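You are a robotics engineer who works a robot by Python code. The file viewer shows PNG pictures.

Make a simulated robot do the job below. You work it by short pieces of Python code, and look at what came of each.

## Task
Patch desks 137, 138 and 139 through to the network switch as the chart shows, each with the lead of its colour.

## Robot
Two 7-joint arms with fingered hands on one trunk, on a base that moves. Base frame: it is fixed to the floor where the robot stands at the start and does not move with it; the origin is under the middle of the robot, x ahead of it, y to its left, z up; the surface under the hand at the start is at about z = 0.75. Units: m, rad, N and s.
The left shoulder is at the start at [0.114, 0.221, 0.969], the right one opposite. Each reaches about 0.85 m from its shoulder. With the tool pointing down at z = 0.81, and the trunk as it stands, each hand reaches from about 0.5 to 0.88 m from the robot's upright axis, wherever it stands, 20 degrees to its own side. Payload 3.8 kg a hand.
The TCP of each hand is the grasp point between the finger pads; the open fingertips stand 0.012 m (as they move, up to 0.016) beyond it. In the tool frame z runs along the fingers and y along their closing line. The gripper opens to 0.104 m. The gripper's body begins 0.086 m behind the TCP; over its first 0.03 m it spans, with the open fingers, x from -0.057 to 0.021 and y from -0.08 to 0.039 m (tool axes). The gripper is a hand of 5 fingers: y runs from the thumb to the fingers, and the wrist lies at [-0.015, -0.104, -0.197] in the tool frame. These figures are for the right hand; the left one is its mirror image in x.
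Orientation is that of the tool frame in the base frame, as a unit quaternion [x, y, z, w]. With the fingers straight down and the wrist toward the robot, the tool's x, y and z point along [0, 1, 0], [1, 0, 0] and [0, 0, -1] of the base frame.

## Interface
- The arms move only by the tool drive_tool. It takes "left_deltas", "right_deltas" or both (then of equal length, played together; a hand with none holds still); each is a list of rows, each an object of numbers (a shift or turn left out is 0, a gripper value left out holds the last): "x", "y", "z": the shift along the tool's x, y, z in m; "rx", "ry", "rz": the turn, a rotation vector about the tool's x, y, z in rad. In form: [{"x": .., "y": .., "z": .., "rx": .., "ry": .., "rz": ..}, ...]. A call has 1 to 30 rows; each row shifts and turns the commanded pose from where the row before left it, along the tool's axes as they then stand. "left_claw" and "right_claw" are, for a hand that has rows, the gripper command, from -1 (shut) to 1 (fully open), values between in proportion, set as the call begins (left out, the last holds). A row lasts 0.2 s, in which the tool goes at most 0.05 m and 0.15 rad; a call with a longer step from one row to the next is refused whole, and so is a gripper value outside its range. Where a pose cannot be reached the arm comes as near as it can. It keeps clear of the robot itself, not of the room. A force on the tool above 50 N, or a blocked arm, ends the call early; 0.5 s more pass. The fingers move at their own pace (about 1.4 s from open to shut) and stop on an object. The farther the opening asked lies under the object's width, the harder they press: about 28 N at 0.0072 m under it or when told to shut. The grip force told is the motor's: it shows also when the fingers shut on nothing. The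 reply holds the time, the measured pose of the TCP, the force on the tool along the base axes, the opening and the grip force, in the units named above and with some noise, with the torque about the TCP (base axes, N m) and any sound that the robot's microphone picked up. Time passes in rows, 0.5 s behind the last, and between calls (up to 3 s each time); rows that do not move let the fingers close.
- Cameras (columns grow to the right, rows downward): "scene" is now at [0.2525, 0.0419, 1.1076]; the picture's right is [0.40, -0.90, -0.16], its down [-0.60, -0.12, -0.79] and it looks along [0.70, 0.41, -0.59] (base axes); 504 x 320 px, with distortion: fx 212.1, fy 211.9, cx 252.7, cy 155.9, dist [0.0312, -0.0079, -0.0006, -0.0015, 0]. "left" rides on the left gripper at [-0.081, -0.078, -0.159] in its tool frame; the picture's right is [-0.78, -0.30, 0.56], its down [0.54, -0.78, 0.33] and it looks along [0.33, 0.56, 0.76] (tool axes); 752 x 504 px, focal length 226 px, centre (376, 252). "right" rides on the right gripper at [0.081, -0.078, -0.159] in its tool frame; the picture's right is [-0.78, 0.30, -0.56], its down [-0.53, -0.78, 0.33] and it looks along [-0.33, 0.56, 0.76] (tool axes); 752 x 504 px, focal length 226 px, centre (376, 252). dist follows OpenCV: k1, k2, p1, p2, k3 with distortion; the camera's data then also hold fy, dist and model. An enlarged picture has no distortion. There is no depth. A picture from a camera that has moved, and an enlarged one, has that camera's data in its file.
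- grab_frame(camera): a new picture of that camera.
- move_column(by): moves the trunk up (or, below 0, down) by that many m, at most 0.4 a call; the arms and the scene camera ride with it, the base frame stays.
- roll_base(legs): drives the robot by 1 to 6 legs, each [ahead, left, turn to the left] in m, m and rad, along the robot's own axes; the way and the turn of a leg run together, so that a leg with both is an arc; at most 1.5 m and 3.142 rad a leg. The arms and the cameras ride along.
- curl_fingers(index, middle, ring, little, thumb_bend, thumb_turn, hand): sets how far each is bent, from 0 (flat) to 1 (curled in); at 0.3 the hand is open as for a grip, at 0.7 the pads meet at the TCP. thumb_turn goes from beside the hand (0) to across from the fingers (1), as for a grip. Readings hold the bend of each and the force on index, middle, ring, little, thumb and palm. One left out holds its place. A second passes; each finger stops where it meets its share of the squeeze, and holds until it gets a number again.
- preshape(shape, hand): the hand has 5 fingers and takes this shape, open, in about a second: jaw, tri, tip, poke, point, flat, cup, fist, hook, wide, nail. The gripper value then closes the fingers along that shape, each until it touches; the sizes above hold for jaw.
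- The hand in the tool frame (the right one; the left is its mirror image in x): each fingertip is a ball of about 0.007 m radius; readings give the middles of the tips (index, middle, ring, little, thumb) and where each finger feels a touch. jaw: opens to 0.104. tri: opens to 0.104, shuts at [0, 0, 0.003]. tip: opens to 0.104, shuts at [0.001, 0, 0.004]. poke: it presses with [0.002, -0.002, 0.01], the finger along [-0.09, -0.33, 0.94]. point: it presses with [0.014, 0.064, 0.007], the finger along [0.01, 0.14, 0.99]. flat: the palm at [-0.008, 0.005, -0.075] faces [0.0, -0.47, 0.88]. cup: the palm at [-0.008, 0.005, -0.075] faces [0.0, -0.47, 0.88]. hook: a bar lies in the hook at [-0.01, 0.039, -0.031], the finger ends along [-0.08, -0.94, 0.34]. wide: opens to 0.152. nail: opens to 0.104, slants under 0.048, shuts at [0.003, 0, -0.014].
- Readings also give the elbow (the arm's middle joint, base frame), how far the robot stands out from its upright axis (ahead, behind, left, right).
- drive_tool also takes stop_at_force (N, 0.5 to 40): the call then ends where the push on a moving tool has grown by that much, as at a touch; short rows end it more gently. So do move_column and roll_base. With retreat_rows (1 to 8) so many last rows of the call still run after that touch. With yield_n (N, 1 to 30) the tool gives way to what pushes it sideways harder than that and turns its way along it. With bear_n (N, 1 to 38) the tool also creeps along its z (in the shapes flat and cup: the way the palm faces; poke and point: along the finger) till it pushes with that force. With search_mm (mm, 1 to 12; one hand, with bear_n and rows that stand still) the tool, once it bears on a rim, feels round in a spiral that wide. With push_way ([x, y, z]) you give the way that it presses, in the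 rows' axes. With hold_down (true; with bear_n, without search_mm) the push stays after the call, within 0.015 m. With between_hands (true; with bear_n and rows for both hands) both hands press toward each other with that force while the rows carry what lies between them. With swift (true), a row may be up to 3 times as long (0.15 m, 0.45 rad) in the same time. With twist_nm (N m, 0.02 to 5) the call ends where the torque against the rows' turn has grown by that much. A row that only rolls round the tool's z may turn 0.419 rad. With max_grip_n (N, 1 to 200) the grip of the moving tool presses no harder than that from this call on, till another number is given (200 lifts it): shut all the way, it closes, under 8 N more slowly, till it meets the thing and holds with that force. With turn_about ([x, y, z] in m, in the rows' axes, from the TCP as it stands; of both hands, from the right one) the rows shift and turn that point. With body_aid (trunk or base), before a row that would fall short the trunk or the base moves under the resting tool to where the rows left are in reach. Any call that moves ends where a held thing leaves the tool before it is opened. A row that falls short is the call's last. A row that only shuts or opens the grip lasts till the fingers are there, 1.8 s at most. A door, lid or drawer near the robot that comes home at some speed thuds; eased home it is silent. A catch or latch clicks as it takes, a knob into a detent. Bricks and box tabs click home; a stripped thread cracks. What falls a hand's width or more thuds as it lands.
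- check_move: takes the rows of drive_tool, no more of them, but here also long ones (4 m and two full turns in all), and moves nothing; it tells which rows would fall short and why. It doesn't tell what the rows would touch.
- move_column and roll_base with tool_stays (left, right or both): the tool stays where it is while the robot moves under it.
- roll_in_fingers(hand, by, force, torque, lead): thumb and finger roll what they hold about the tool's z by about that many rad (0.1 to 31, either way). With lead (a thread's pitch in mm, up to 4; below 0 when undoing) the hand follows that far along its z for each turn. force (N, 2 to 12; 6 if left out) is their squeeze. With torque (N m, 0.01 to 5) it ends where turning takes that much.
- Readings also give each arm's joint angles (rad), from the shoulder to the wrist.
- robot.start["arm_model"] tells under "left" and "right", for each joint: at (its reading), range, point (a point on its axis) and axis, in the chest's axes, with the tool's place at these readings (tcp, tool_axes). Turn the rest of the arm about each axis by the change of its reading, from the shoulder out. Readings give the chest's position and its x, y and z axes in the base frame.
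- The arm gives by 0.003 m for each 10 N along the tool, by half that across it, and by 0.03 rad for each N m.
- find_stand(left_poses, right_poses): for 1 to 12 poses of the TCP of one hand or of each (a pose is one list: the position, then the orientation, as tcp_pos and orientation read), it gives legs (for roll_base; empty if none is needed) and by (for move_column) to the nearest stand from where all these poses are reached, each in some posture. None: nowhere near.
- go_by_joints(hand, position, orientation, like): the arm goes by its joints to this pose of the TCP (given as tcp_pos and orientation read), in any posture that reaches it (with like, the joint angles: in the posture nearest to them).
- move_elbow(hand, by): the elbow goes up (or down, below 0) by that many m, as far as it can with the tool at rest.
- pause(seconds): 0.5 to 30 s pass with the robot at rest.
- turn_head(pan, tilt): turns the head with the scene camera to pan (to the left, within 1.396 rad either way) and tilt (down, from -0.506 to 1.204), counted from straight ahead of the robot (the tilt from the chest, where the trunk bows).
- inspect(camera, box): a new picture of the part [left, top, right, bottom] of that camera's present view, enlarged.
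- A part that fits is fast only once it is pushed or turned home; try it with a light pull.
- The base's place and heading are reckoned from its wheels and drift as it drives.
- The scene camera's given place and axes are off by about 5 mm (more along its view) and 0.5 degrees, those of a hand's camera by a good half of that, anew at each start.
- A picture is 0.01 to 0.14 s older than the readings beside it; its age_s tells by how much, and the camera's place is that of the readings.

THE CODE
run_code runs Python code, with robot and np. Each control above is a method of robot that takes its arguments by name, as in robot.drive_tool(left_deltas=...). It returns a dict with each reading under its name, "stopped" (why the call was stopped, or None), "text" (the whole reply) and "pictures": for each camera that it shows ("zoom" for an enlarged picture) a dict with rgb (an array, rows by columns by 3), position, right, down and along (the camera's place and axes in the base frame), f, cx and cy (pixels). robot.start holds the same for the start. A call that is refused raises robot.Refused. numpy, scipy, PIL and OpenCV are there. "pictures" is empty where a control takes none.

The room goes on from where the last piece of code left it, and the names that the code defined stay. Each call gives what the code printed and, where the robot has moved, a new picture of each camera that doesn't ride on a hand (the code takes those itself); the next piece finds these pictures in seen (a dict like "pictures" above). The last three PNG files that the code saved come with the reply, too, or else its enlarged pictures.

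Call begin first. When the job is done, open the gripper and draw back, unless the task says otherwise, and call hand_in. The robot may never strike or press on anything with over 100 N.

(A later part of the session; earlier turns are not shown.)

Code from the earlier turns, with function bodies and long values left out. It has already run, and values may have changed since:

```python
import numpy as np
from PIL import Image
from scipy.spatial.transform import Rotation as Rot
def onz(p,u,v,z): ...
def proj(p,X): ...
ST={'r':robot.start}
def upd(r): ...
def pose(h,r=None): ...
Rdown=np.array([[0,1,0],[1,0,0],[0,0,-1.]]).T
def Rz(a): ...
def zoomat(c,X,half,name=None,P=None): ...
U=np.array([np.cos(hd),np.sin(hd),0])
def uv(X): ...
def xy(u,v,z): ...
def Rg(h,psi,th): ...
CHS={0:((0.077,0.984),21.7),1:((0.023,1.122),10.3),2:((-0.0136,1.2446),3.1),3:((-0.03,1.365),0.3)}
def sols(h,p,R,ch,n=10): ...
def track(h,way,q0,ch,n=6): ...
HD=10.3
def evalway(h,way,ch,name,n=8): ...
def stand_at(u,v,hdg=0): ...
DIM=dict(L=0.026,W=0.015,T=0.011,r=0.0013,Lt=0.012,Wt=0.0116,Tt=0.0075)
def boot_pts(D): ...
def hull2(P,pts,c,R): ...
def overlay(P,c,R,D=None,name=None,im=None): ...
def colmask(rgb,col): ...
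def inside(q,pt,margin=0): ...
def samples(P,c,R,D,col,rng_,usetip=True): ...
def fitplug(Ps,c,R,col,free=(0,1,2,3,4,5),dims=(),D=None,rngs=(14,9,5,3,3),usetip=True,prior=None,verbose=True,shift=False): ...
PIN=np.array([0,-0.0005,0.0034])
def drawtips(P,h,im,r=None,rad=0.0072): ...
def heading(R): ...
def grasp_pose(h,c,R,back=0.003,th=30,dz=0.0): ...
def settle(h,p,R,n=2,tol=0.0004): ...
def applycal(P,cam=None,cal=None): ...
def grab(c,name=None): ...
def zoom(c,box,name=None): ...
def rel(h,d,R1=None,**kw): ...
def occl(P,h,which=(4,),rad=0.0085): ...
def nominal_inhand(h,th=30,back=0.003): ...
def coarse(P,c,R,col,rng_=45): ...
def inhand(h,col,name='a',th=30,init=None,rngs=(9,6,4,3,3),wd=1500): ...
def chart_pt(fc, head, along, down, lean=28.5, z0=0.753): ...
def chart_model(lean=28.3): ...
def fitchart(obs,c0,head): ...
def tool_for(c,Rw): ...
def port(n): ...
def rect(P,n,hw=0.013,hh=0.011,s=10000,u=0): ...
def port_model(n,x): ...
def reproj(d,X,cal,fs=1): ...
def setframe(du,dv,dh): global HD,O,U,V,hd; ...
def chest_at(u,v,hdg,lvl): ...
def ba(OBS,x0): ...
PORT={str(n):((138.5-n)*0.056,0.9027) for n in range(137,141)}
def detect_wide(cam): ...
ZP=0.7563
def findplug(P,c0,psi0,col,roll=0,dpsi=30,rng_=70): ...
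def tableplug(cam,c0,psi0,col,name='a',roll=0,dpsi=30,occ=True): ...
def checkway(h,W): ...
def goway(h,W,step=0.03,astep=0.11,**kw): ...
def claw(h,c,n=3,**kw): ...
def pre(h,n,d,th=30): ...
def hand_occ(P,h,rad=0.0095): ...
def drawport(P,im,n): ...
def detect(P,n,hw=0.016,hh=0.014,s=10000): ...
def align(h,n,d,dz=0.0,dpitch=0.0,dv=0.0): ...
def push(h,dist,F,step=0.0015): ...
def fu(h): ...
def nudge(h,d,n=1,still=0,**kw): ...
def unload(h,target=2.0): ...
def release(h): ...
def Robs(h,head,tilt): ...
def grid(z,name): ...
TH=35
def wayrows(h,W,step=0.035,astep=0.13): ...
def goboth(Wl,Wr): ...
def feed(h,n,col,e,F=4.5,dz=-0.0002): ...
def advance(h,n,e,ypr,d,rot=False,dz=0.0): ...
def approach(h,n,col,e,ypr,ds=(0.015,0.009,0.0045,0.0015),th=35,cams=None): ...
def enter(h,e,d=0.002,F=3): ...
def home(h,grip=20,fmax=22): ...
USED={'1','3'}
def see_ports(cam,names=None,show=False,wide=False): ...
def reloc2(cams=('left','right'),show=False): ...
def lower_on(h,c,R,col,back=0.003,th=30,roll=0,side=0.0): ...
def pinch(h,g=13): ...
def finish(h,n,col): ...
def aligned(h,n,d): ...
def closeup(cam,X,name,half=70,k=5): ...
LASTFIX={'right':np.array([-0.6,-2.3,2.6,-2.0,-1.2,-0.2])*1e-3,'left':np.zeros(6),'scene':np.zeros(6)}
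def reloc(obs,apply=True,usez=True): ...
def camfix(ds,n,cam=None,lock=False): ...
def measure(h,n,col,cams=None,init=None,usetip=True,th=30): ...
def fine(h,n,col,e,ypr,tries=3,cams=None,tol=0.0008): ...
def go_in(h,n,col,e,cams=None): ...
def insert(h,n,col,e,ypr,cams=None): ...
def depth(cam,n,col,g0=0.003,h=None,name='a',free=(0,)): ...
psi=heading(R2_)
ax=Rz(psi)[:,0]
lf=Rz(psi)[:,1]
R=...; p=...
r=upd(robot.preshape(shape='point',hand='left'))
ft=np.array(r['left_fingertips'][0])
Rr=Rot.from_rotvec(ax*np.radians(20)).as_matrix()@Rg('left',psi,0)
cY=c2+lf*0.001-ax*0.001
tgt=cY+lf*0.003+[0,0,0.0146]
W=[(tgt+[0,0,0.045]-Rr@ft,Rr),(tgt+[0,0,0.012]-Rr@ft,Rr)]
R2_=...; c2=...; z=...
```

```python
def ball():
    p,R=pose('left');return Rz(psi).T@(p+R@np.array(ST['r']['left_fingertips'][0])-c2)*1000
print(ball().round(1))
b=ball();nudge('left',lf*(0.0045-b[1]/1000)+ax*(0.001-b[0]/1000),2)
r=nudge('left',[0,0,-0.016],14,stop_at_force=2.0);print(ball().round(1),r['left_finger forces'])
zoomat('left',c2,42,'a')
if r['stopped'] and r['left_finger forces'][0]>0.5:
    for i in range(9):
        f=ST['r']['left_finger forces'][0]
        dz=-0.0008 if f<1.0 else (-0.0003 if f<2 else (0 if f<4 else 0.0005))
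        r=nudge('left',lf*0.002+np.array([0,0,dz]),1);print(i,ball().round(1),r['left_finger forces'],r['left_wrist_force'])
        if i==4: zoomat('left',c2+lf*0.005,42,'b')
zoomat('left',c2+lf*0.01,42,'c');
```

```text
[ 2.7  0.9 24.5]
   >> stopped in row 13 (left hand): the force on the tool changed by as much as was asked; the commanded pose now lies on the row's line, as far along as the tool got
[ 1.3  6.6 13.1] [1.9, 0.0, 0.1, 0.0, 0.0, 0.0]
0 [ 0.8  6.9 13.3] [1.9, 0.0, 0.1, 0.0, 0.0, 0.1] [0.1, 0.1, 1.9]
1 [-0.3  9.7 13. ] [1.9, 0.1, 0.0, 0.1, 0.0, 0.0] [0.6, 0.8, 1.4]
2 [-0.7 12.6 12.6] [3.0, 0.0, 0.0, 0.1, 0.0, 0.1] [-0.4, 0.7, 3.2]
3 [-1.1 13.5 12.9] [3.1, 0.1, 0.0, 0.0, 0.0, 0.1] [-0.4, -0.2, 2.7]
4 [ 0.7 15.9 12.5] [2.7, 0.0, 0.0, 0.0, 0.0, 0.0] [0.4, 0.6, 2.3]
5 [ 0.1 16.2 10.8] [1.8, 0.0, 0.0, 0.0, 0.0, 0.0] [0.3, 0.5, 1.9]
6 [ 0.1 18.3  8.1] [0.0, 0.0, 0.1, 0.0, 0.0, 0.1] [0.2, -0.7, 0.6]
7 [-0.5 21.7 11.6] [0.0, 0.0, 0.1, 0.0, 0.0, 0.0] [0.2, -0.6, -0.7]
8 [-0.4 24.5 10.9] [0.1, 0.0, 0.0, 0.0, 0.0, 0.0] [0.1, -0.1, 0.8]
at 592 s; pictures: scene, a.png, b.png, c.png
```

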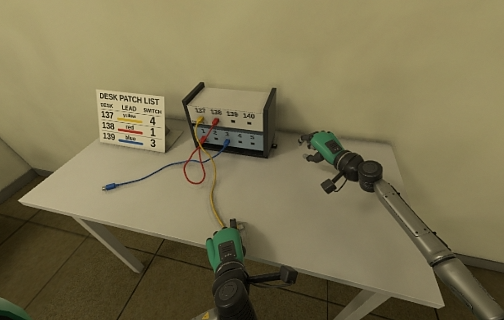

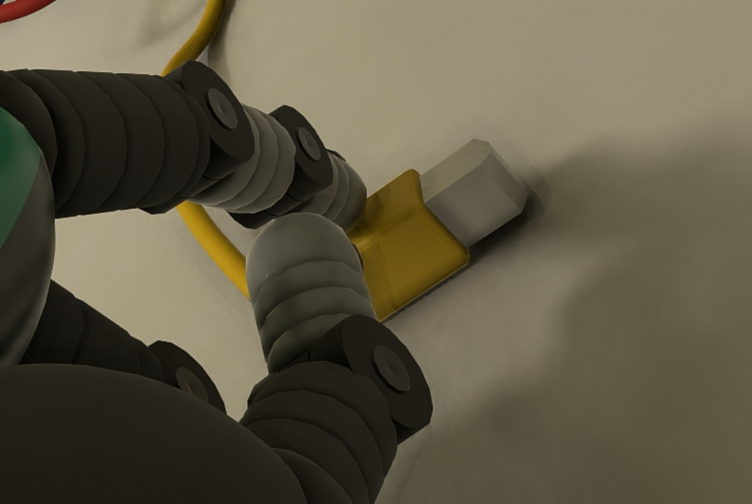

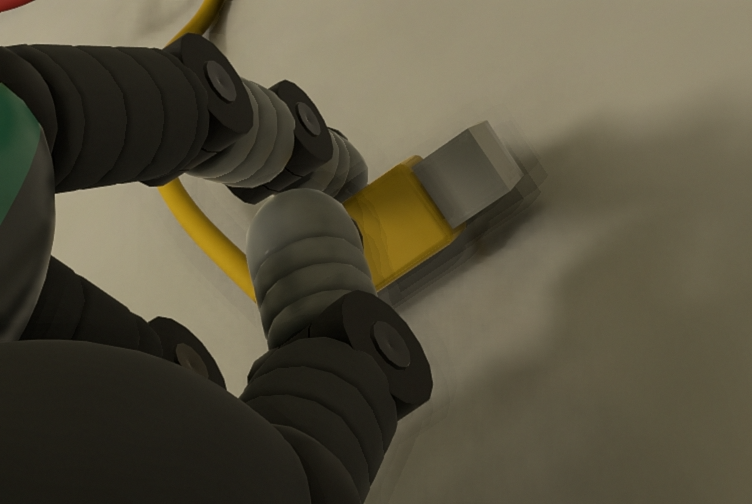

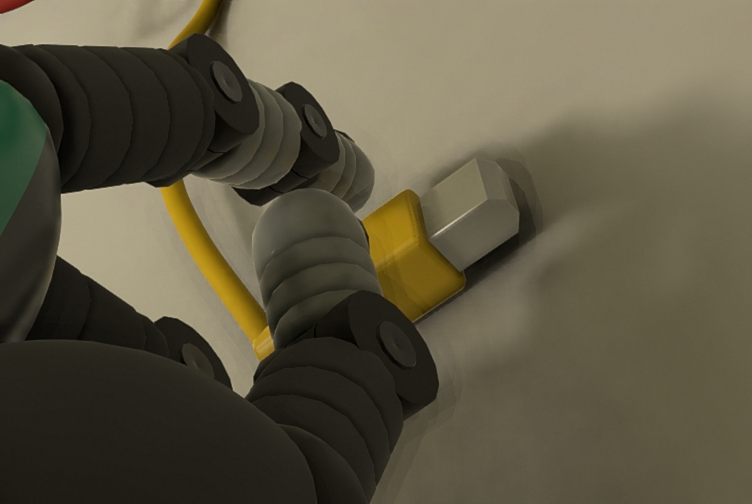

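```python
nudge('left',[0,0,0.05],3)
cY=c2+lf*0.012;cY[2]=ZP
goway('left',[(cY-ax*0.03-lf*0.012+[0,0,0.06],Rg('left',psi,TH))])
upd(robot.preshape(shape='tip',hand='left'));claw('left',-0.42,3)
c,R,z=tableplug('left',cY,psi,'yellow','a',dpsi=16)
closeup('scene',c,'b',50,6);
```

```text
left t 595.1 at [-0.3139 -0.0888  0.815 ] err mm [ 0.8  1.  -1.3] deg 0.33 F [0.1, 0.6, 0.3] g 0.1 q [-0.408, 0.824, -0.134, 2.456, 0.082, -0.939, 1.559]
fit n [115] mad px 0.51 c [-0.2944 -0.111   0.7563] ypr [-60.1   0.    0. ] {}
at 598 s; pictures: scene, a.png, b.png
```

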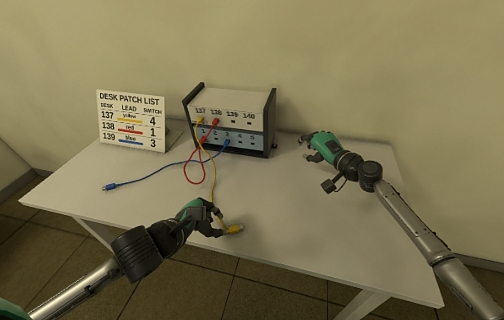

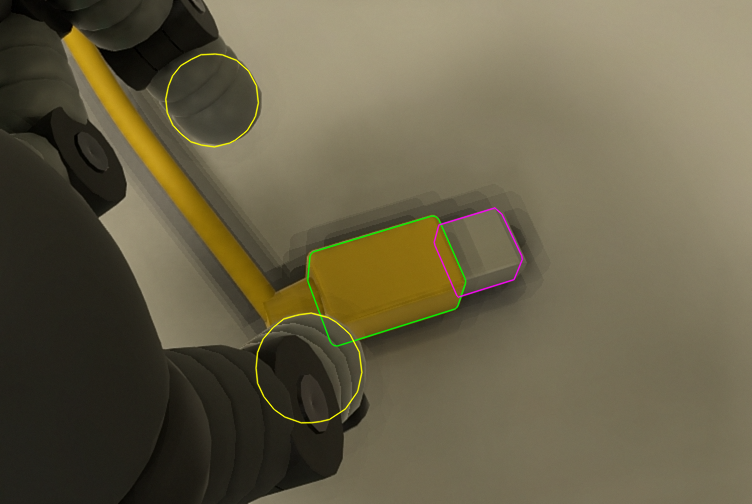

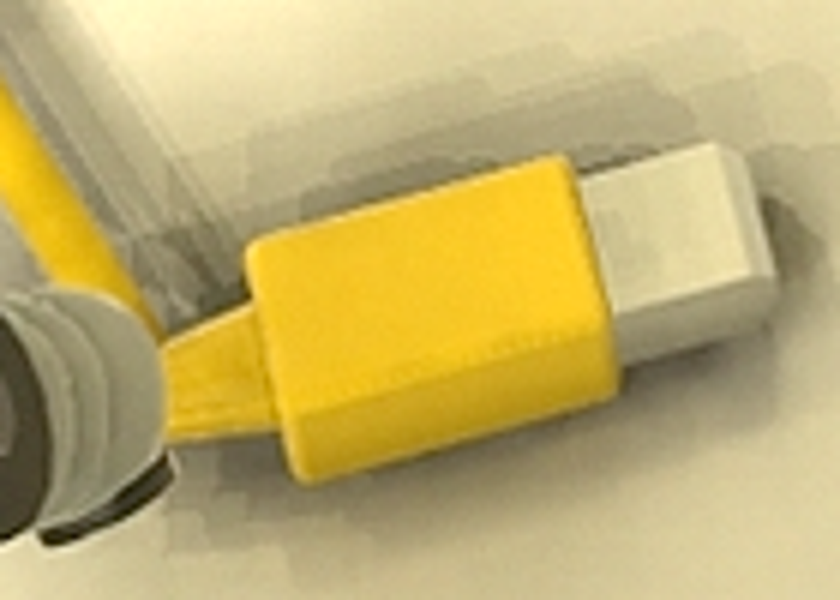

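```python
LOCK={};LASTFIX['left']=np.zeros(6);LASTFIX['right']=np.zeros(6)
cY,RY=lower_on('left',c,R,'yellow',back=0.003,th=TH)
p,R=pose('left')
WL=[(p+[0,0,0.025]+U*0.005,R),(xy(-0.21,-0.16,0.81),Rg('left',HD+300,TH)),(xy(-0.13,-0.13,0.825),Rg('left',HD+320,TH)),pre('left','4',0.07,TH),pre('left','4',0.03,TH)]
if checkway('left',WL+[pre('left','4',-0.014,TH)]):
    nudge('left',[0,0,0.0005])
    ok=pinch('left',13);print(ok)
    if ok:
        goway('left',WL,step=0.03);print(ST['r']['left_width'],ST['r']['left_finger forces'])
        zoomat('right',xy(-0.06,0.0,0.84),110,'c')
        reloc2()
        e,ypr=measure('left','4','yellow',th=TH)
```

```text
fit n [114] mad px 0.46 c [-0.2972 -0.1097  0.7563] ypr [-59.9   0.    0. ] {}
   >> left joints allow a turn about the tool's z of: [5.585, -1.396]
   >> stopped in row 6 (left hand): the force on the tool changed by as much as was asked; the commanded pose now lies on the row's line, as far along as the tool got
left t 602.2 p [0.4467 0.169  0.7617] F [-0.7, -0.9, 0.8] M [0.0, 0.03, -0.01] w 0.0301 g 0.1 stop: stopped in row 6 (left hand): the force on the tool changed by as much as was asked; the commanded pose now lies on the row's line, as far along as the tool got
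   err mm [-1.0383 -0.1463  3.6149] deg 0.23
pinch [-0.2998 -0.107   0.7589] offset in plug frame [-3.6 -0.9  2.6] [0.0, 0.0, 0.0, 0.1, 1.0, 0.1]
11 every row is in reach
grip 13.0 0.0159 [9.9, 0.1, 0.0, 0.0, 9.9, 0.0] [-0.0007, 0.0116, 0.0032] [-0.0001, -0.0129, 0.002]
True
left t 610.0 at [-0.0606 -0.0466  0.8249] err mm [-0.5 -1.2  1.2] deg 0.52 F [0.2, 0.0, 0.1] g 13.0 q [0.702, 0.211, -0.553, 1.403, -0.386, -1.602, 2.164]
0.0158 [9.7, 0.0, 0.0, 0.0, 9.7, 0.0]
reloc du,dv mm [ 0.09 -0.61] dh deg -0.49 per view [ 0.6  0.2 -0.9 -0.6 -0.2  0.3] rms 0.15 n [5, 4]
   left ['139', '140', '2', '4', '5'] [ 0.5 -0.3 -0.8  0.4 -5.   1.7]
   right ['139', '140', '4', '5'] [-0.5 -0.4 -0.  -3.3  1.4  2.4]
fit n [109, 65] mad px 0.43 c [-0.0521 -0.0465  0.8171] ypr [-2.7 -1.2 -3.2] {}
  TIP rel port (u,v,z) mm [-27.27  -1.7    0.02] ypr [-2.7 -1.2 -3.2] pinch in plug [-6.1 -1.2  6. ] tilt 35.5
at 610 s; pictures: scene, c.png, a.png, b.png
```

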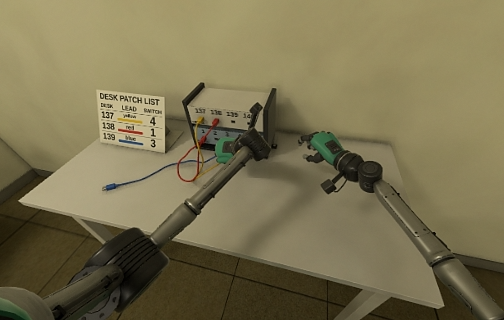

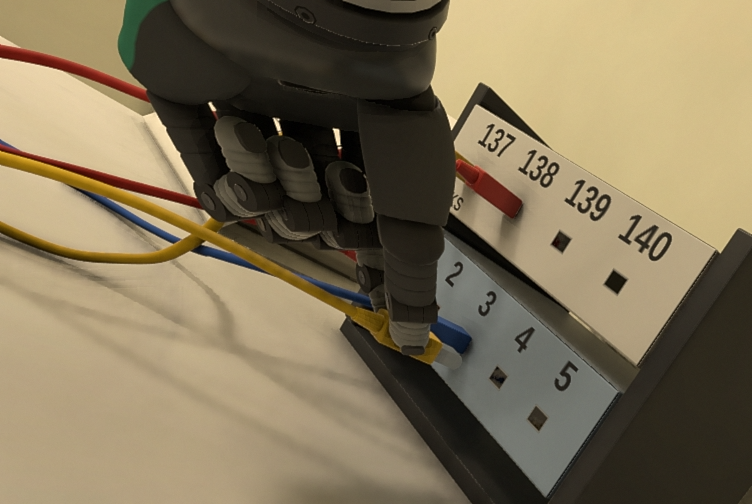

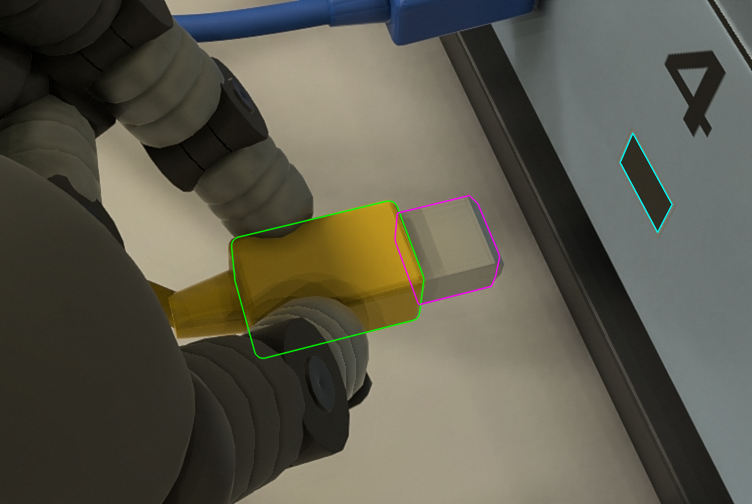

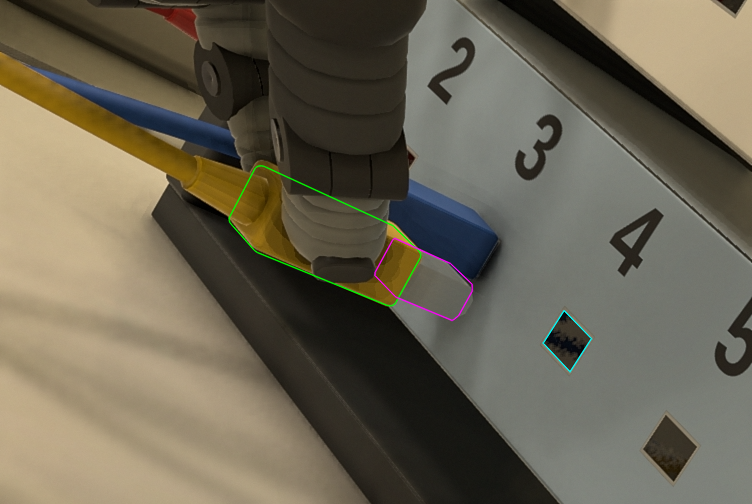

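```python
e,ypr,ok=insert('left','4','yellow',e,ypr);print(ok,ST['r']['left_joint angles'],ST['r']['left_width'])
closeup('right',port('4')-U*0.005,'c',50,6);
```

```text
left ['139', '140', '2', '4', '5'] [-0.  -0.4 -0.7 -1.3 -4.9  2.1]
   right ['139', '140', '4', '5'] [-0.7 -0.6 -0.4 -4.5  2.4  2.7]
fit n [112, 40] mad px 0.5 c [-0.0391 -0.046   0.817 ] ypr [-0.1 -0.4 -0.2] {}
  TIP rel port (u,v,z) mm [-14.25  -0.03  -0.38] ypr [-0.1 -0.4 -0.2] pinch in plug [-5.  -0.9  5.6] tilt 34.7
   left ['139', '140', '2', '4', '5'] [ 0.3 -1.5 -0.7 -1.3 -4.   2.2]
   right ['139', '140', '5'] [-0.7 -0.6 -0.4 -4.5  2.4  2.7]
fit n [116, 50] mad px 0.34 c [-0.0316 -0.0463  0.8182] ypr [0.9 1.4 0.1] {}
  TIP rel port (u,v,z) mm [-6.75  0.08  0.01] ypr [0.9 1.4 0.1] pinch in plug [-5.8 -0.6  5.4] tilt 34.6
   left ['139', '140', '2', '4', '5'] [ 0.2 -1.7 -0.6 -2.6 -4.5  1.6]
   right ['139', '140', '5'] [-0.7 -0.6 -0.4 -4.5  2.4  2.7]
fit n [115, 52] mad px 0.4 c [-0.0276 -0.0463  0.8189] ypr [0.5 1.4 0.6] {}
  TIP rel port (u,v,z) mm [-2.73 -0.06  0.69] ypr [0.5 1.4 0.6] pinch in plug [-6.2 -2.   4.8] tilt 34.7
  moved [ 5.   1.6 -1.1] Fu -0.8
   left ['139', '140', '2', '5'] [ 1.3 -1.5 -0.6 -1.8 -3.4  2.3]
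   right ['139', '140', '5'] [-0.7 -0.6 -0.4 -4.5  2.4  2.7]
fit n [62, 32] mad px 0.24 c [-0.0232 -0.0462  0.8179] ypr [1.4 0.8 1. ] {}
  TIP rel port (u,v,z) mm [ 1.7   0.41 -0.07] ypr [1.4 0.8 1. ] pinch in plug [-5.5 -0.4  4.8] tilt 34.6
   >> left joints allow a turn about the tool's z of: [6.283, -1.222]
   >> stopped in row 6 (left hand): the force on the tool changed by as much as was asked; the commanded pose now lies on the row's line, as far along as the tool got
  t 615.8 moved (u,v,z) mm [ 4.2  0.4 -0.1] F(u,v,z) [-1.7  0.6  0.3] g 12.7 w 0.0158 [-0.0007, 0.0116, 0.0032] [-0.0001, -0.0129, 0.002]
   left ['139', '140', '2', '5'] [ 1.3 -1.1 -0.2 -2.4 -3.1  2.1]
   right ['139', '140', '5'] [-0.7 -0.6 -0.4 -4.5  2.4  2.7]
fit n [61, 24] mad px 0.24 c [-0.0201 -0.0463  0.8181] ypr [0.9 1.1 1.2] {}
  TIP rel port (u,v,z) mm [4.82 0.06 0.01] ypr [0.9 1.1 1.2] pinch in plug [-4.4  0.1  4.5] tilt 34.6
True [0.841, 0.12, -0.571, 1.143, -0.44, -1.569, 2.196] 0.0158
at 616 s; pictures: scene, a.png, b.png, c.png
```

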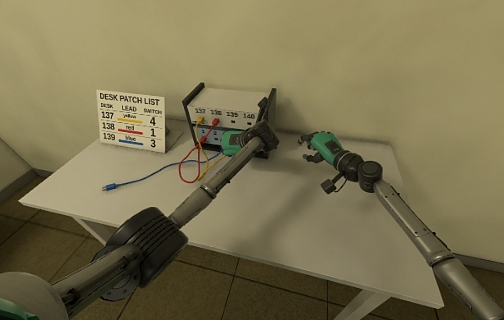

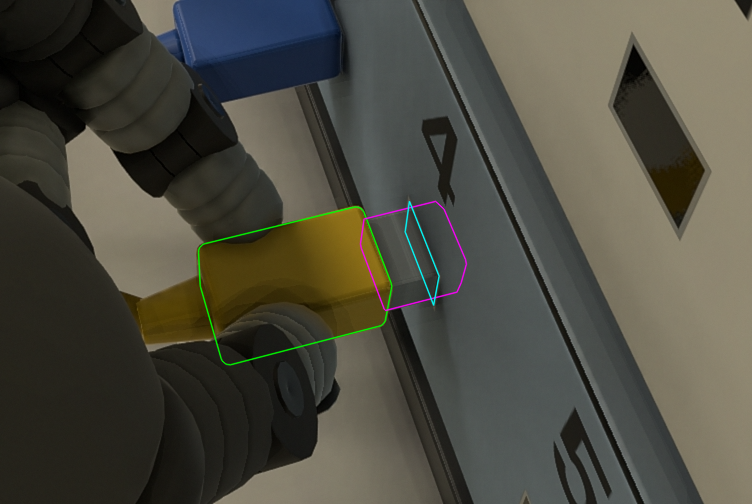

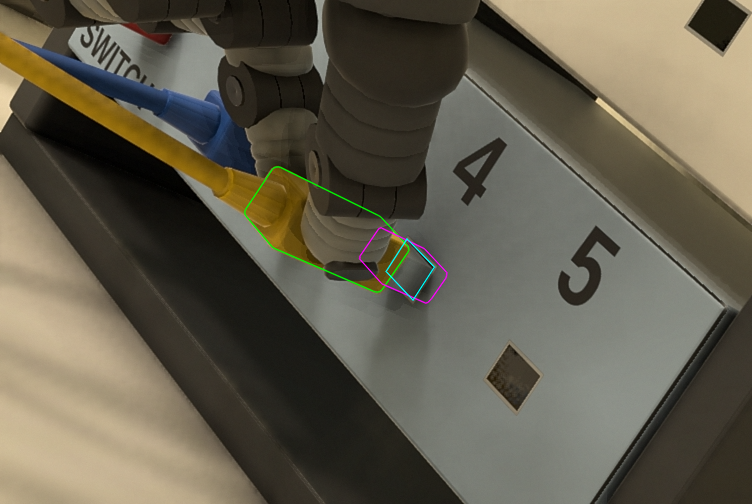

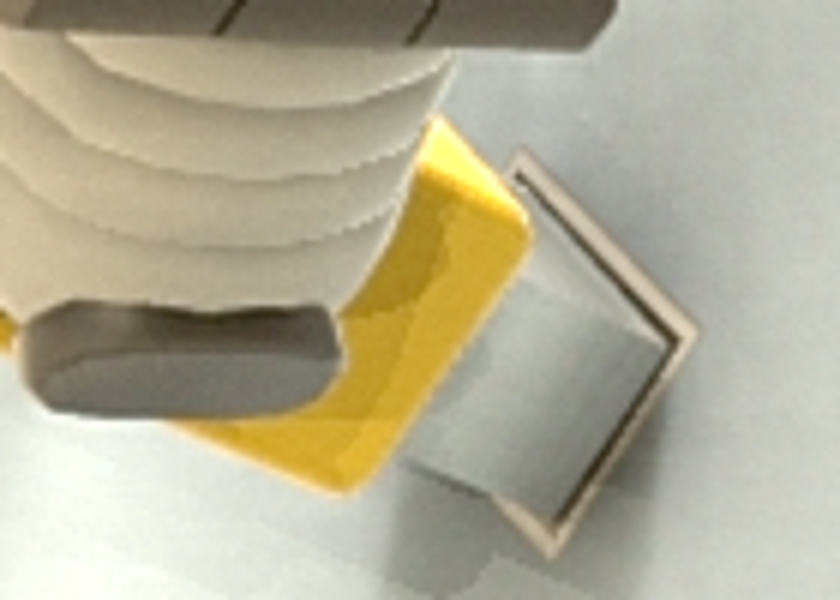

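```python
snap=home('left',grip=20)
if snap and -fu('left')<14: push('left',0.0012,6,step=0.0006)
e,ypr=measure('left','4','yellow',th=TH,usetip=False)
```

```text
>> left joints allow a turn about the tool's z of: [6.283, -1.222]
  t 617.2 moved (u,v,z) mm [-0.4 -0.5  0.7] F(u,v,z) [-6.4 -0.7 -0.1] g 19.7 w 0.0134 [-0.0041, 0.012, 0.0042] [-0.0001, -0.0107, 0.0016]
   >> left joints allow a turn about the tool's z of: [6.283, -1.222]
  t 617.9 moved (u,v,z) mm [ 2.7 -1.2  0.8] F(u,v,z) [-7.9  0.4  0.5] g 19.5 w 0.0135 [-0.0008, 0.0124, 0.0026] [-0.0001, -0.0107, 0.0016]
   >> left joints allow a turn about the tool's z of: [6.283, -1.222]
  t 618.6 moved (u,v,z) mm [ 1.5  0.8 -1. ] F(u,v,z) [-10.7  -1.1   0.2] g 19.8 w 0.0135 [-0.0008, 0.0124, 0.0026] [-0.0001, -0.0107, 0.0016]
   >> left joints allow a turn about the tool's z of: [4.363, -1.222]
  t 619.4 moved (u,v,z) mm [0.8 1.4 0.9] F(u,v,z) [-13.   -0.4   0.4] g 20.2 w 0.0134 [-0.0008, 0.0124, 0.0026] [0.0012, -0.0105, 0.0017]
   >> left joints allow a turn about the tool's z of: [4.363, -1.222]
   >> heard: snap
  t 620.3 moved (u,v,z) mm [ 2.5 -1.5 -0.7] F(u,v,z) [-9.4 -1.3  0.7] g 20.0 w 0.0131 [-0.0016, 0.0122, 0.0048] [-0.0005, -0.0113, 0.0025]
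   >> left joints allow a turn about the tool's z of: [4.189, -1.222]
  t 620.9 moved (u,v,z) mm [ 0.3 -0.1  0.3] F(u,v,z) [-10.6  -0.6  -0.4] g 20.5 w 0.0131 [-0.0016, 0.0122, 0.0048] [-0.0005, -0.0113, 0.0025]
snap True
   >> left joints allow a turn about the tool's z of: [4.189, -1.047]
  t 621.6 moved (u,v,z) mm [2.2 0.2 0. ] F(u,v,z) [-13.4  -1.5   0.5] g 20.2 w 0.0131 [-0.0012, 0.0122, 0.0028] [-0.0005, -0.0113, 0.0025]
   left ['139', '140', '2', '5'] [ 0.  -1.  -0.3 -1.4 -3.8  2.8]
   right ['139', '140', '5'] [-0.7 -0.6 -0.4 -4.5  2.4  2.7]
fit n [52, 27] mad px 0.2 c [-0.013  -0.0462  0.8193] ypr [0.1 2.7 1.5] {}
  TIP rel port (u,v,z) mm [11.9  -0.15  0.51] ypr [0.1 2.7 1.5] pinch in plug [-1.6  0.3  4.9] tilt 34.5
at 622 s; pictures: scene, a.png, b.png
```

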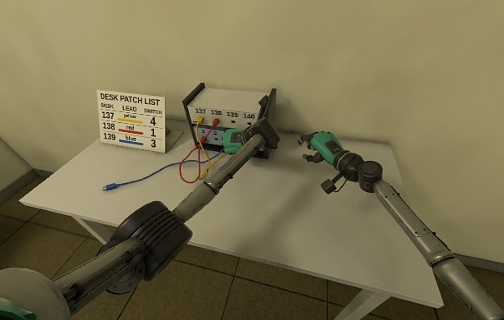

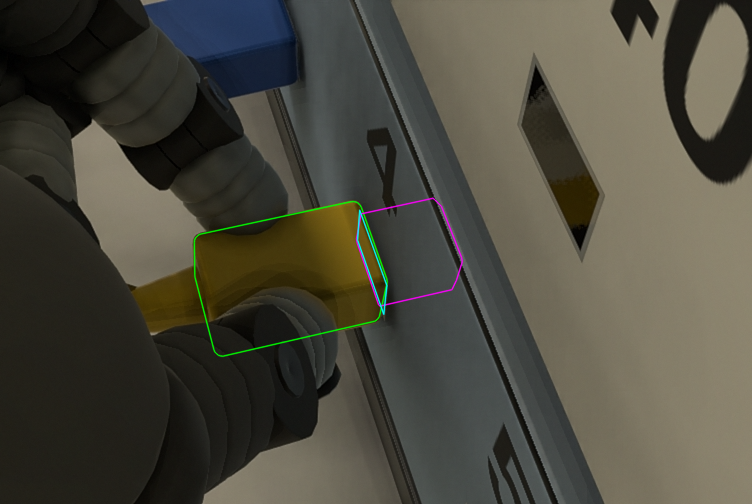

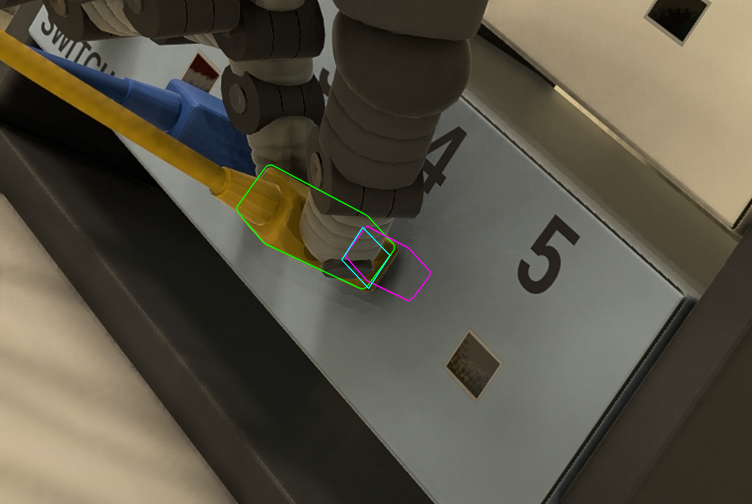

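```python
import inspect as _i
finish('left','4','yellow')
print(USED)
```

```text
   Fu -9.7 u -17.0
   Fu -7.1 u -18.0
   Fu -2.6 u -18.9
   Fu -1.0 u -19.0
   Fu 1.7 u -20.4
released 0.0302 [0.0, 0.1, 0.0, 0.0, 0.0, 0.1]
fit n [78] mad px 0.62 c [-0.0128 -0.046   0.8178] ypr [-0.1  0.8 -0. ] {}
  ports ['139', '140', '5'] body front rel port mm [-0.15 -0.02  0.05]
{'138', '137', '1', '3', '4'}
at 630 s; pictures: scene, a.png
```

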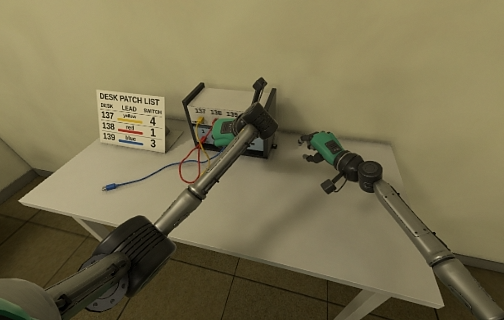

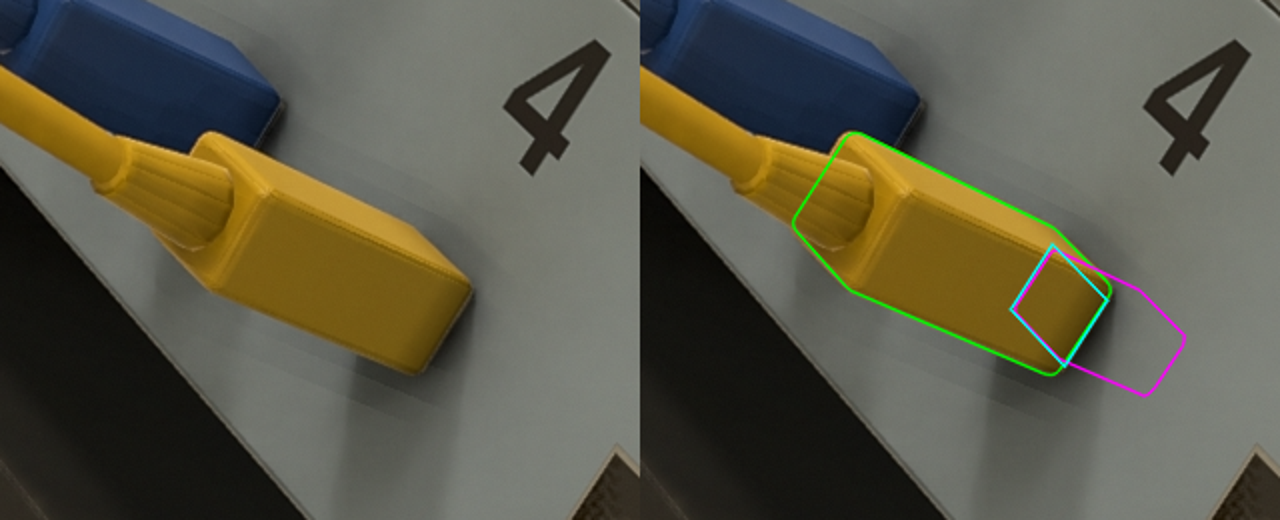

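```python
print(PORT)
goway('left',[(xy(-0.13,0.0,0.98),Rg('left',HD-45,25)),(xy(-0.17,0.05,1.10),Rz(HD)@Rdown)])
goway('right',[(xy(-0.07,-0.32,1.0),Robs('right',35,30)),(xy(-0.18,-0.42,1.05),Rz(HD)@Rdown)])
grab('left','a')
zoomat('scene',xy(-0.15,0.12,0.8),75,'b')
```

```text
{'137': (0.084, 0.9027), '138': (0.028, 0.9027), '139': (-0.028, 0.9027), '140': (-0.084, 0.9027), '1': (0.092, 0.8176), '2': (0.046, 0.8176), '3': (0.0, 0.8176), '4': (-0.046, 0.8176), '5': (-0.092, 0.8176)}
left t 634.4 at [-0.1677  0.0499  1.1003] err mm [2.2 0.4 0.3] deg 0.23 F [-0.2, 0.8, 0.7] g 0.1 q [1.063, 0.852, -0.262, 1.829, 0.927, -1.815, 0.37]
right t 637.6 at [-0.1799 -0.4197  1.0515] err mm [0.  0.3 1.5] deg 0.24 F [-0.3, -0.4, -0.6] g 0.0 q [1.086, 0.562, -0.571, 2.012, 0.674, -1.909, 0.75]
at 638 s; pictures: scene, a.png, b.png
```

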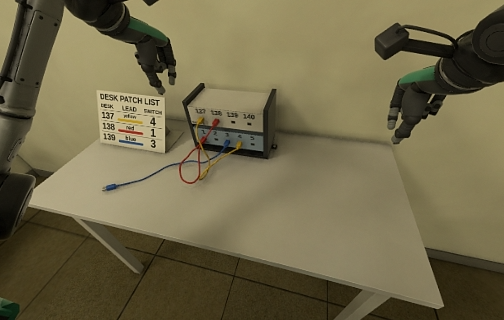

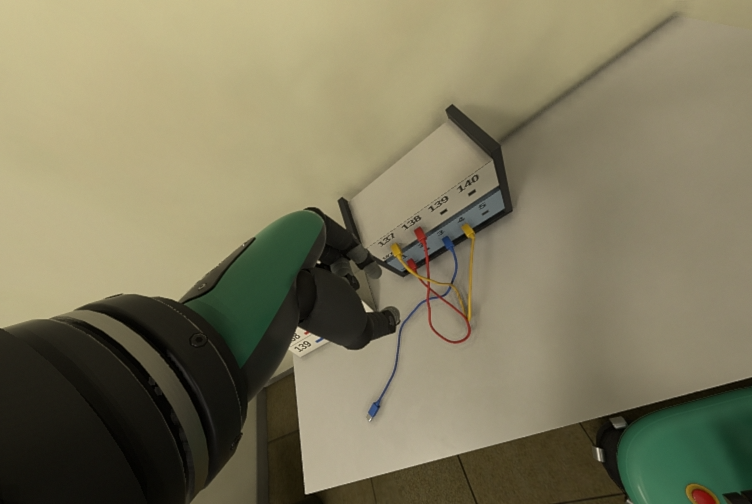

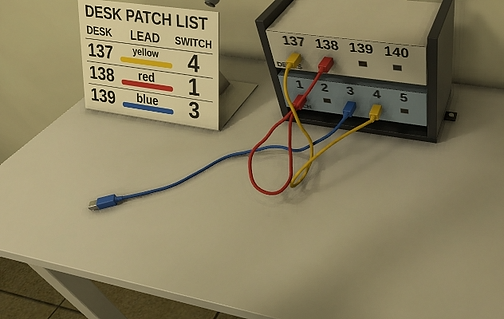

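```python
Pl=zoomat('left',xy(-0.12,0.06,0.8),90,'a');Ps=zoomat('scene',xy(-0.12,0.03,0.8),40,'b');Pr=zoomat('right',xy(-0.12,0.03,0.8),70,'c')
for P in (Pl,Ps,Pr): print(P['rgb'].shape,uv(P['position']))
```

```text
(504, 752, 3) [-0.2478 -0.0291  1.2608]
(319, 504, 3) [-0.5575 -0.2546  1.2962]
(504, 752, 3) [-0.2623 -0.3438  1.2117]
at 638 s; pictures: a.png, b.png, c.png
```

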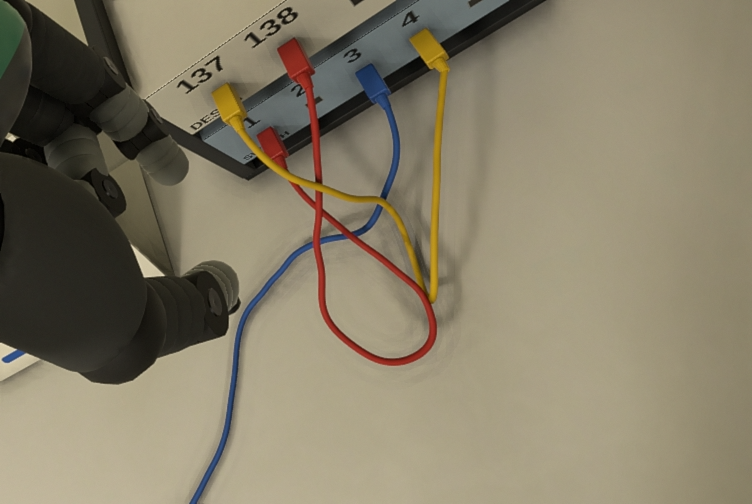

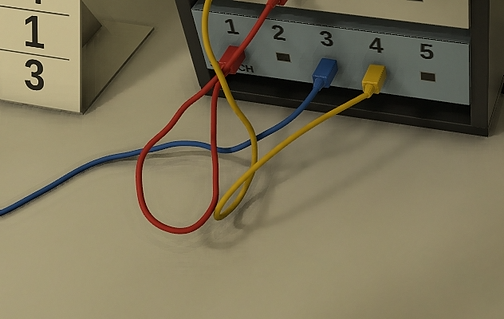

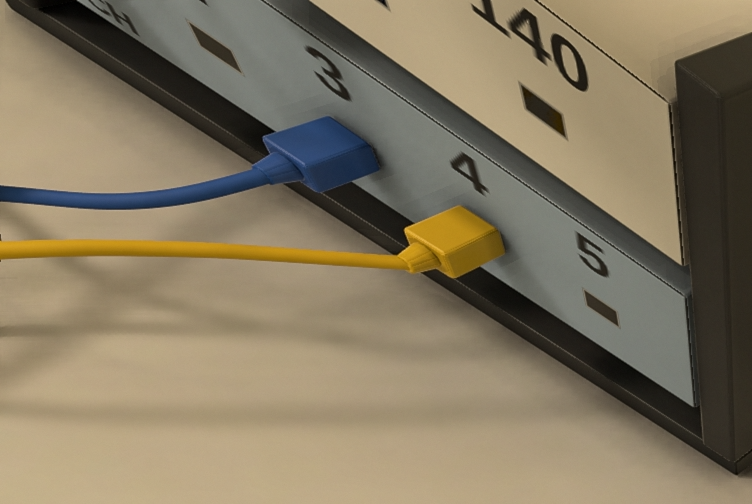

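```python
print(DIM,PIN,TH,HD)
Ro=Robs('left',-55,52);p=xy(-0.06,0.335,0.955);print(uv(p+Ro@np.array([-0.081,-0.078,-0.159])))
pp,Rt=pre('right','139',0.003,TH);print(uv(pp),uv(pp+Rt@np.array([0.081,-0.078,-0.159])),uv(pp+Rt@np.array([-0.015,-0.104,-0.197])))
```

```text
{'L': 0.0254, 'W': 0.0146, 'T': 0.0127, 'r': 0.0013, 'Lt': 0.0122, 'Wt': 0.0116, 'Tt': 0.0086} [ 0.     -0.0005  0.0034] 35 12.32881836870667
[-0.2258  0.4305  0.9914]
[-0.0329 -0.0285  0.9088] [-0.0577  0.0495  1.0855] [-0.1581  0.0755  1.0616]
at 638 s; pictures: none, as the robot has not moved
```

```python
print(CHS, ST['r']['chest position'] if 'chest position' in ST['r'] else [k for k in ST['r']])
h='right'
def bway(c=(-0.245,0.333),psi=115):
    pg,Rt=grasp_pose(h,xy(*c,ZP),Rz(HD+psi),0.003,TH)
    W=[(pg+[0,0,0.05],Rt),(pg,Rt),(pg+[0,0,0.03],Rt),(xy(-0.28,0.20,0.83),Rg(h,HD+80,TH)),(xy(-0.24,0.08,0.92),Rg(h,HD+35,TH)),(xy(-0.15,-0.01,0.93),Rg(h,HD+5,TH)),pre(h,'139',0.03,TH),pre(h,'139',-0.014,TH)]
    return W
for st in [(-0.67,0.22),(-0.67,0.28),(-0.70,0.25),(-0.70,0.32),(-0.72,0.28),(-0.68,0.38)]:
    print(st);evalway(h,bway(),chest_at(*st,0,1.25),'R',n=6)
```

```text
{0: ((0.077, 0.984), 21.7), 1: ((0.023, 1.122), 10.3), 2: ((-0.0136, 1.2446), 3.1), 3: ((-0.03, 1.365), 0.3), 1.5: ((0.003, 1.183), 6.3), 1.25: ((0.012, 1.15), 8.3)} [0.0994, -0.0831, 1.1649]
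(-0.67, 0.22)
(-0.67, 0.28)
(-0.7, 0.25)
   R [ 0.44  0.21 -0.59  1.8   0.71 -1.13  0.42] 0.61 0.04 [ 0.82 -0.02 -0.12  1.38 -0.65 -1.55  1.74] [-0.44  0.04  0.94]
(-0.7, 0.32)
   R [ 1.    0.81 -1.28  1.88  1.13 -0.63  0.75] 0.63 0.01 [ 0.87  0.37 -0.36  1.39 -0.23 -1.58  1.89] [-0.44  0.    0.96]
   R [ 0.34  0.28 -0.41  1.88  0.82 -1.21  0.27] 0.63 0.01 [ 0.81  0.07 -0.01  1.39 -0.58 -1.47  1.65] [-0.44  0.08  0.93]
   R [ 0.92  0.79 -1.18  1.88 -2.03  0.68 -2.43] 0.57 0.01 [ 1.75  0.76 -1.86  1.39 -2.38  1.37 -0.54] [-0.42 -0.08  1.14]
(-0.72, 0.28)
   R [ 0.56  0.38 -0.67  1.77  0.88 -1.04  0.46] 0.75 0.09 [ 0.89  0.04 -0.1   1.27 -0.6  -1.48  1.74] [-0.45  0.05  0.95]
   R [ 1.75  0.57 -2.15  1.77 -2.18  0.19 -1.69] 0.42 0.01 [ 1.78  0.61 -1.93  1.27 -2.3   1.37 -0.5 ] [-0.41 -0.09  1.15]
   R [ 1.76  0.56 -2.17  1.77  0.93 -0.18  1.5 ] 0.4 0.09 [ 0.98  0.34 -0.51  1.27 -0.19 -1.59  2.  ] [-0.44 -0.02  0.98]
(-0.68, 0.38)
at 638 s; pictures: none, as the robot has not moved
```

```python
print([j['range'] for j in robot.start['arm_model']['right']['joints']] if 'joints' in robot.start['arm_model']['right'] else robot.start['arm_model']['right'])
for st,lv in [((-0.72,0.28),1.25),((-0.76,0.28),1.25),((-0.74,0.22),1.25),((-0.72,0.28),1.5),((-0.74,0.28),1.5)]:
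    ch=chest_at(*st,0,lv);W=bway();print(st,lv)
    S=sols(h,*W[0],ch,5)
    if not S: continue
    w,e,o=track(h,W,S[0][0],ch);print(round(w,2),e)
    for x in o: print('    ',x)
```

```text
{'at': [2.50053, 0.29775, -1.10165, 1.54531, -1.68093, 2.00783, -1.93976], 'range': [[-1.15192, 2.96706], [-0.40143, 2.56563], [-2.56563, 2.56563], [0.03491, 2.51327], [-2.86234, 2.86234], [-2.00713, 2.00713], [-3.00197, 3.00197]], 'point': [[0.0396, -0.1522, 0.0001], [0.0396, -0.2212, 0.0001], [0.0897, -0.2469, 0.0673], [0.2004, -0.2817, 0.2381], [0.1974, -0.2023, 0.3129], [0.1547, -0.0139, 0.4243], [0.2016, -0.0139, 0.3956]], 'axis': [[0.0, -1.0, -0.0001], [0.8017, 0.0001, -0.5978], [0.5715, -0.2934, 0.7664], [-0.7943, -0.4323, 0.4268], [-0.1915, 0.8449, 0.4995], [-0.4858, 0.3607, -0.7962], [0.8537, 0.0003, -0.5207]], 'slides': [False, False, False, False, False, False, False], 'tcp': [0.3244, 0.0012, 0.2794], 'tool_axes': [[-0.0003, 1.0, 0.0002], [0.9296, 0.0002, 0.3685], [0.3685, 0.0003, -0.9296]]}
(-0.72, 0.28) 1.25
0.09 6.981083168959561e-16
     (array([ 0.98,  0.62, -1.33,  1.66,  1.08, -0.56,  0.72]), np.float64(0.85), array([-0.48, -0.09,  0.98]))
     (array([ 0.97,  0.64, -1.25,  1.73,  1.07, -0.65,  0.74]), np.float64(0.79), array([-0.48, -0.09,  0.98]))
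     (array([ 0.55,  1.04, -0.93,  2.29,  0.35, -0.9 ,  1.64]), np.float64(0.22), array([-0.59, -0.18,  1.  ]))
     (array([ 0.53,  0.96, -0.62,  2.41,  0.24, -1.63,  2.07]), np.float64(0.1), array([-0.58, -0.17,  0.99]))
     (array([ 0.7 ,  0.66, -0.54,  1.98,  0.01, -1.88,  2.09]), np.float64(0.13), array([-0.52, -0.11,  0.95]))
     (array([ 0.83,  0.37, -0.43,  1.52, -0.23, -1.69,  1.96]), np.float64(0.32), array([-0.47, -0.03,  0.95]))
     (array([ 0.92,  0.2 , -0.31,  1.27, -0.39, -1.55,  1.87]), np.float64(0.45), array([-0.45,  0.01,  0.96]))
(-0.76, 0.28) 1.25
0.2 4.76501966496791e-16
     (array([ 0.84,  0.48, -1.05,  1.49,  1.14, -0.71,  0.45]), np.float64(0.88), array([-0.52, -0.05,  0.95]))
     (array([ 0.86,  0.5 , -1.02,  1.56,  1.12, -0.77,  0.5 ]), np.float64(0.9), array([-0.52, -0.06,  0.95]))
     (array([ 0.49,  0.88, -0.75,  2.16,  0.45, -0.93,  1.42]), np.float64(0.35), array([-0.62, -0.15,  0.96]))
     (array([ 0.51,  0.77, -0.52,  2.27,  0.17, -1.62,  1.88]), np.float64(0.24), array([-0.61, -0.13,  0.95]))
     (array([ 0.73,  0.48, -0.45,  1.81, -0.13, -1.8 ,  1.94]), np.float64(0.2), array([-0.54, -0.06,  0.94]))
     (array([ 0.91,  0.23, -0.34,  1.3 , -0.35, -1.57,  1.89]), np.float64(0.43), array([-0.49,  0.  ,  0.96]))
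     (array([ 1.07,  0.12, -0.28,  0.99, -0.44, -1.43,  1.89]), np.float64(0.52), array([-0.46,  0.03,  0.99]))
(-0.74, 0.22) 1.25
0.0 0.0031711490735896975
     (array([ 1.3 ,  0.43, -1.71,  1.49, -2.05,  0.38, -2.14]), np.float64(0.81), array([-0.44, -0.1 ,  1.03]))
     (array([ 1.36,  0.46, -1.7 ,  1.55, -2.04,  0.43, -2.1 ]), np.float64(0.82), array([-0.43, -0.1 ,  1.04]))
     (array([ 0.96,  0.88, -1.32,  2.18, -2.84,  0.98, -1.29]), np.float64(0.02), array([-0.53, -0.21,  1.01]))
     (array([ 1.36,  0.94, -1.46,  2.3 , -2.7 ,  1.64, -0.66]), np.float64(0.16), array([-0.5 , -0.22,  1.08]))
     (array([ 1.78,  0.78, -1.83,  1.86, -2.38,  1.68, -0.32]), np.float64(0.33), array([-0.46, -0.19,  1.15]))
     (array([ 1.82,  0.54, -1.96,  1.38, -2.27,  1.47, -0.37]), np.float64(0.53), array([-0.42, -0.13,  1.16]))
     (array([ 1.78,  0.41, -1.96,  1.11, -2.22,  1.38, -0.48]), np.float64(0.6), array([-0.41, -0.09,  1.15]))
(-0.72, 0.28) 1.5
0.16 4.386544213708895e-16
     (array([ 0.99,  0.58, -1.44,  1.53,  1.16, -0.45,  0.66]), np.float64(0.98), array([-0.47, -0.08,  1.02]))
     (array([ 0.95,  0.6 , -1.33,  1.61,  1.12, -0.55,  0.67]), np.float64(0.9), array([-0.48, -0.08,  1.01]))
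     (array([ 0.48,  0.98, -0.94,  2.19,  0.29, -0.83,  1.63]), np.float64(0.32), array([-0.6 , -0.17,  1.02]))
     (array([ 0.39,  0.89, -0.6 ,  2.35,  0.13, -1.55,  2.03]), np.float64(0.17), array([-0.6 , -0.16,  1.  ]))
     (array([ 0.56,  0.53, -0.45,  1.92, -0.15, -1.79,  2.01]), np.float64(0.22), array([-0.54, -0.08,  0.96]))
     (array([ 0.73,  0.24, -0.31,  1.44, -0.38, -1.57,  1.91]), np.float64(0.43), array([-0.49, -0.  ,  0.96]))
     (array([ 0.86,  0.13, -0.24,  1.18, -0.48, -1.45,  1.88]), np.float64(0.53), array([-0.46,  0.03,  0.99]))
(-0.74, 0.28) 1.5
0.23 8.755301520120195e-16
     (array([ 0.62,  0.38, -0.85,  1.45,  1.03, -0.77,  0.3 ]), np.float64(0.78), array([-0.54, -0.03,  0.94]))
     (array([ 0.65,  0.41, -0.86,  1.53,  1.02, -0.82,  0.38]), np.float64(0.81), array([-0.54, -0.04,  0.95]))
     (array([ 0.19,  0.7 , -0.55,  2.13,  0.38, -0.93,  1.22]), np.float64(0.39), array([-0.65, -0.12,  0.95]))
     (array([ 0.21,  0.51, -0.33,  2.28, -0.07, -1.55,  1.65]), np.float64(0.24), array([-0.64, -0.07,  0.92]))
     (array([ 0.5 ,  0.21, -0.21,  1.83, -0.44, -1.67,  1.73]), np.float64(0.33), array([-0.56,  0.  ,  0.92]))
     (array([ 0.76,  0.08, -0.15,  1.32, -0.56, -1.47,  1.8 ]), np.float64(0.48), array([-0.5 ,  0.04,  0.96]))
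     (array([ 0.93,  0.06, -0.15,  1.03, -0.56, -1.37,  1.86]), np.float64(0.46), array([-0.46,  0.05,  1.  ]))
at 638 s; pictures: none, as the robot has not moved
```

```python
stand_at(-0.75,0.28)
for h_ in ('left','right'): print(h_,uv(pose(h_)[0]),ST['r'][h_+'_joint angles'])
grab('right','a');grab('left','b')
```

```text
base [-0.0799  0.4464  0.232 ] [-0.7547  0.2764  0.    ] None
left [-0.2239  0.6097  1.102 ] [1.058, 0.852, -0.26, 1.829, 0.925, -1.812, 0.372]
right [-0.2335  0.1394  1.0519] [1.086, 0.56, -0.571, 2.011, 0.672, -1.909, 0.752]
at 642 s; pictures: scene, a.png, b.png
```

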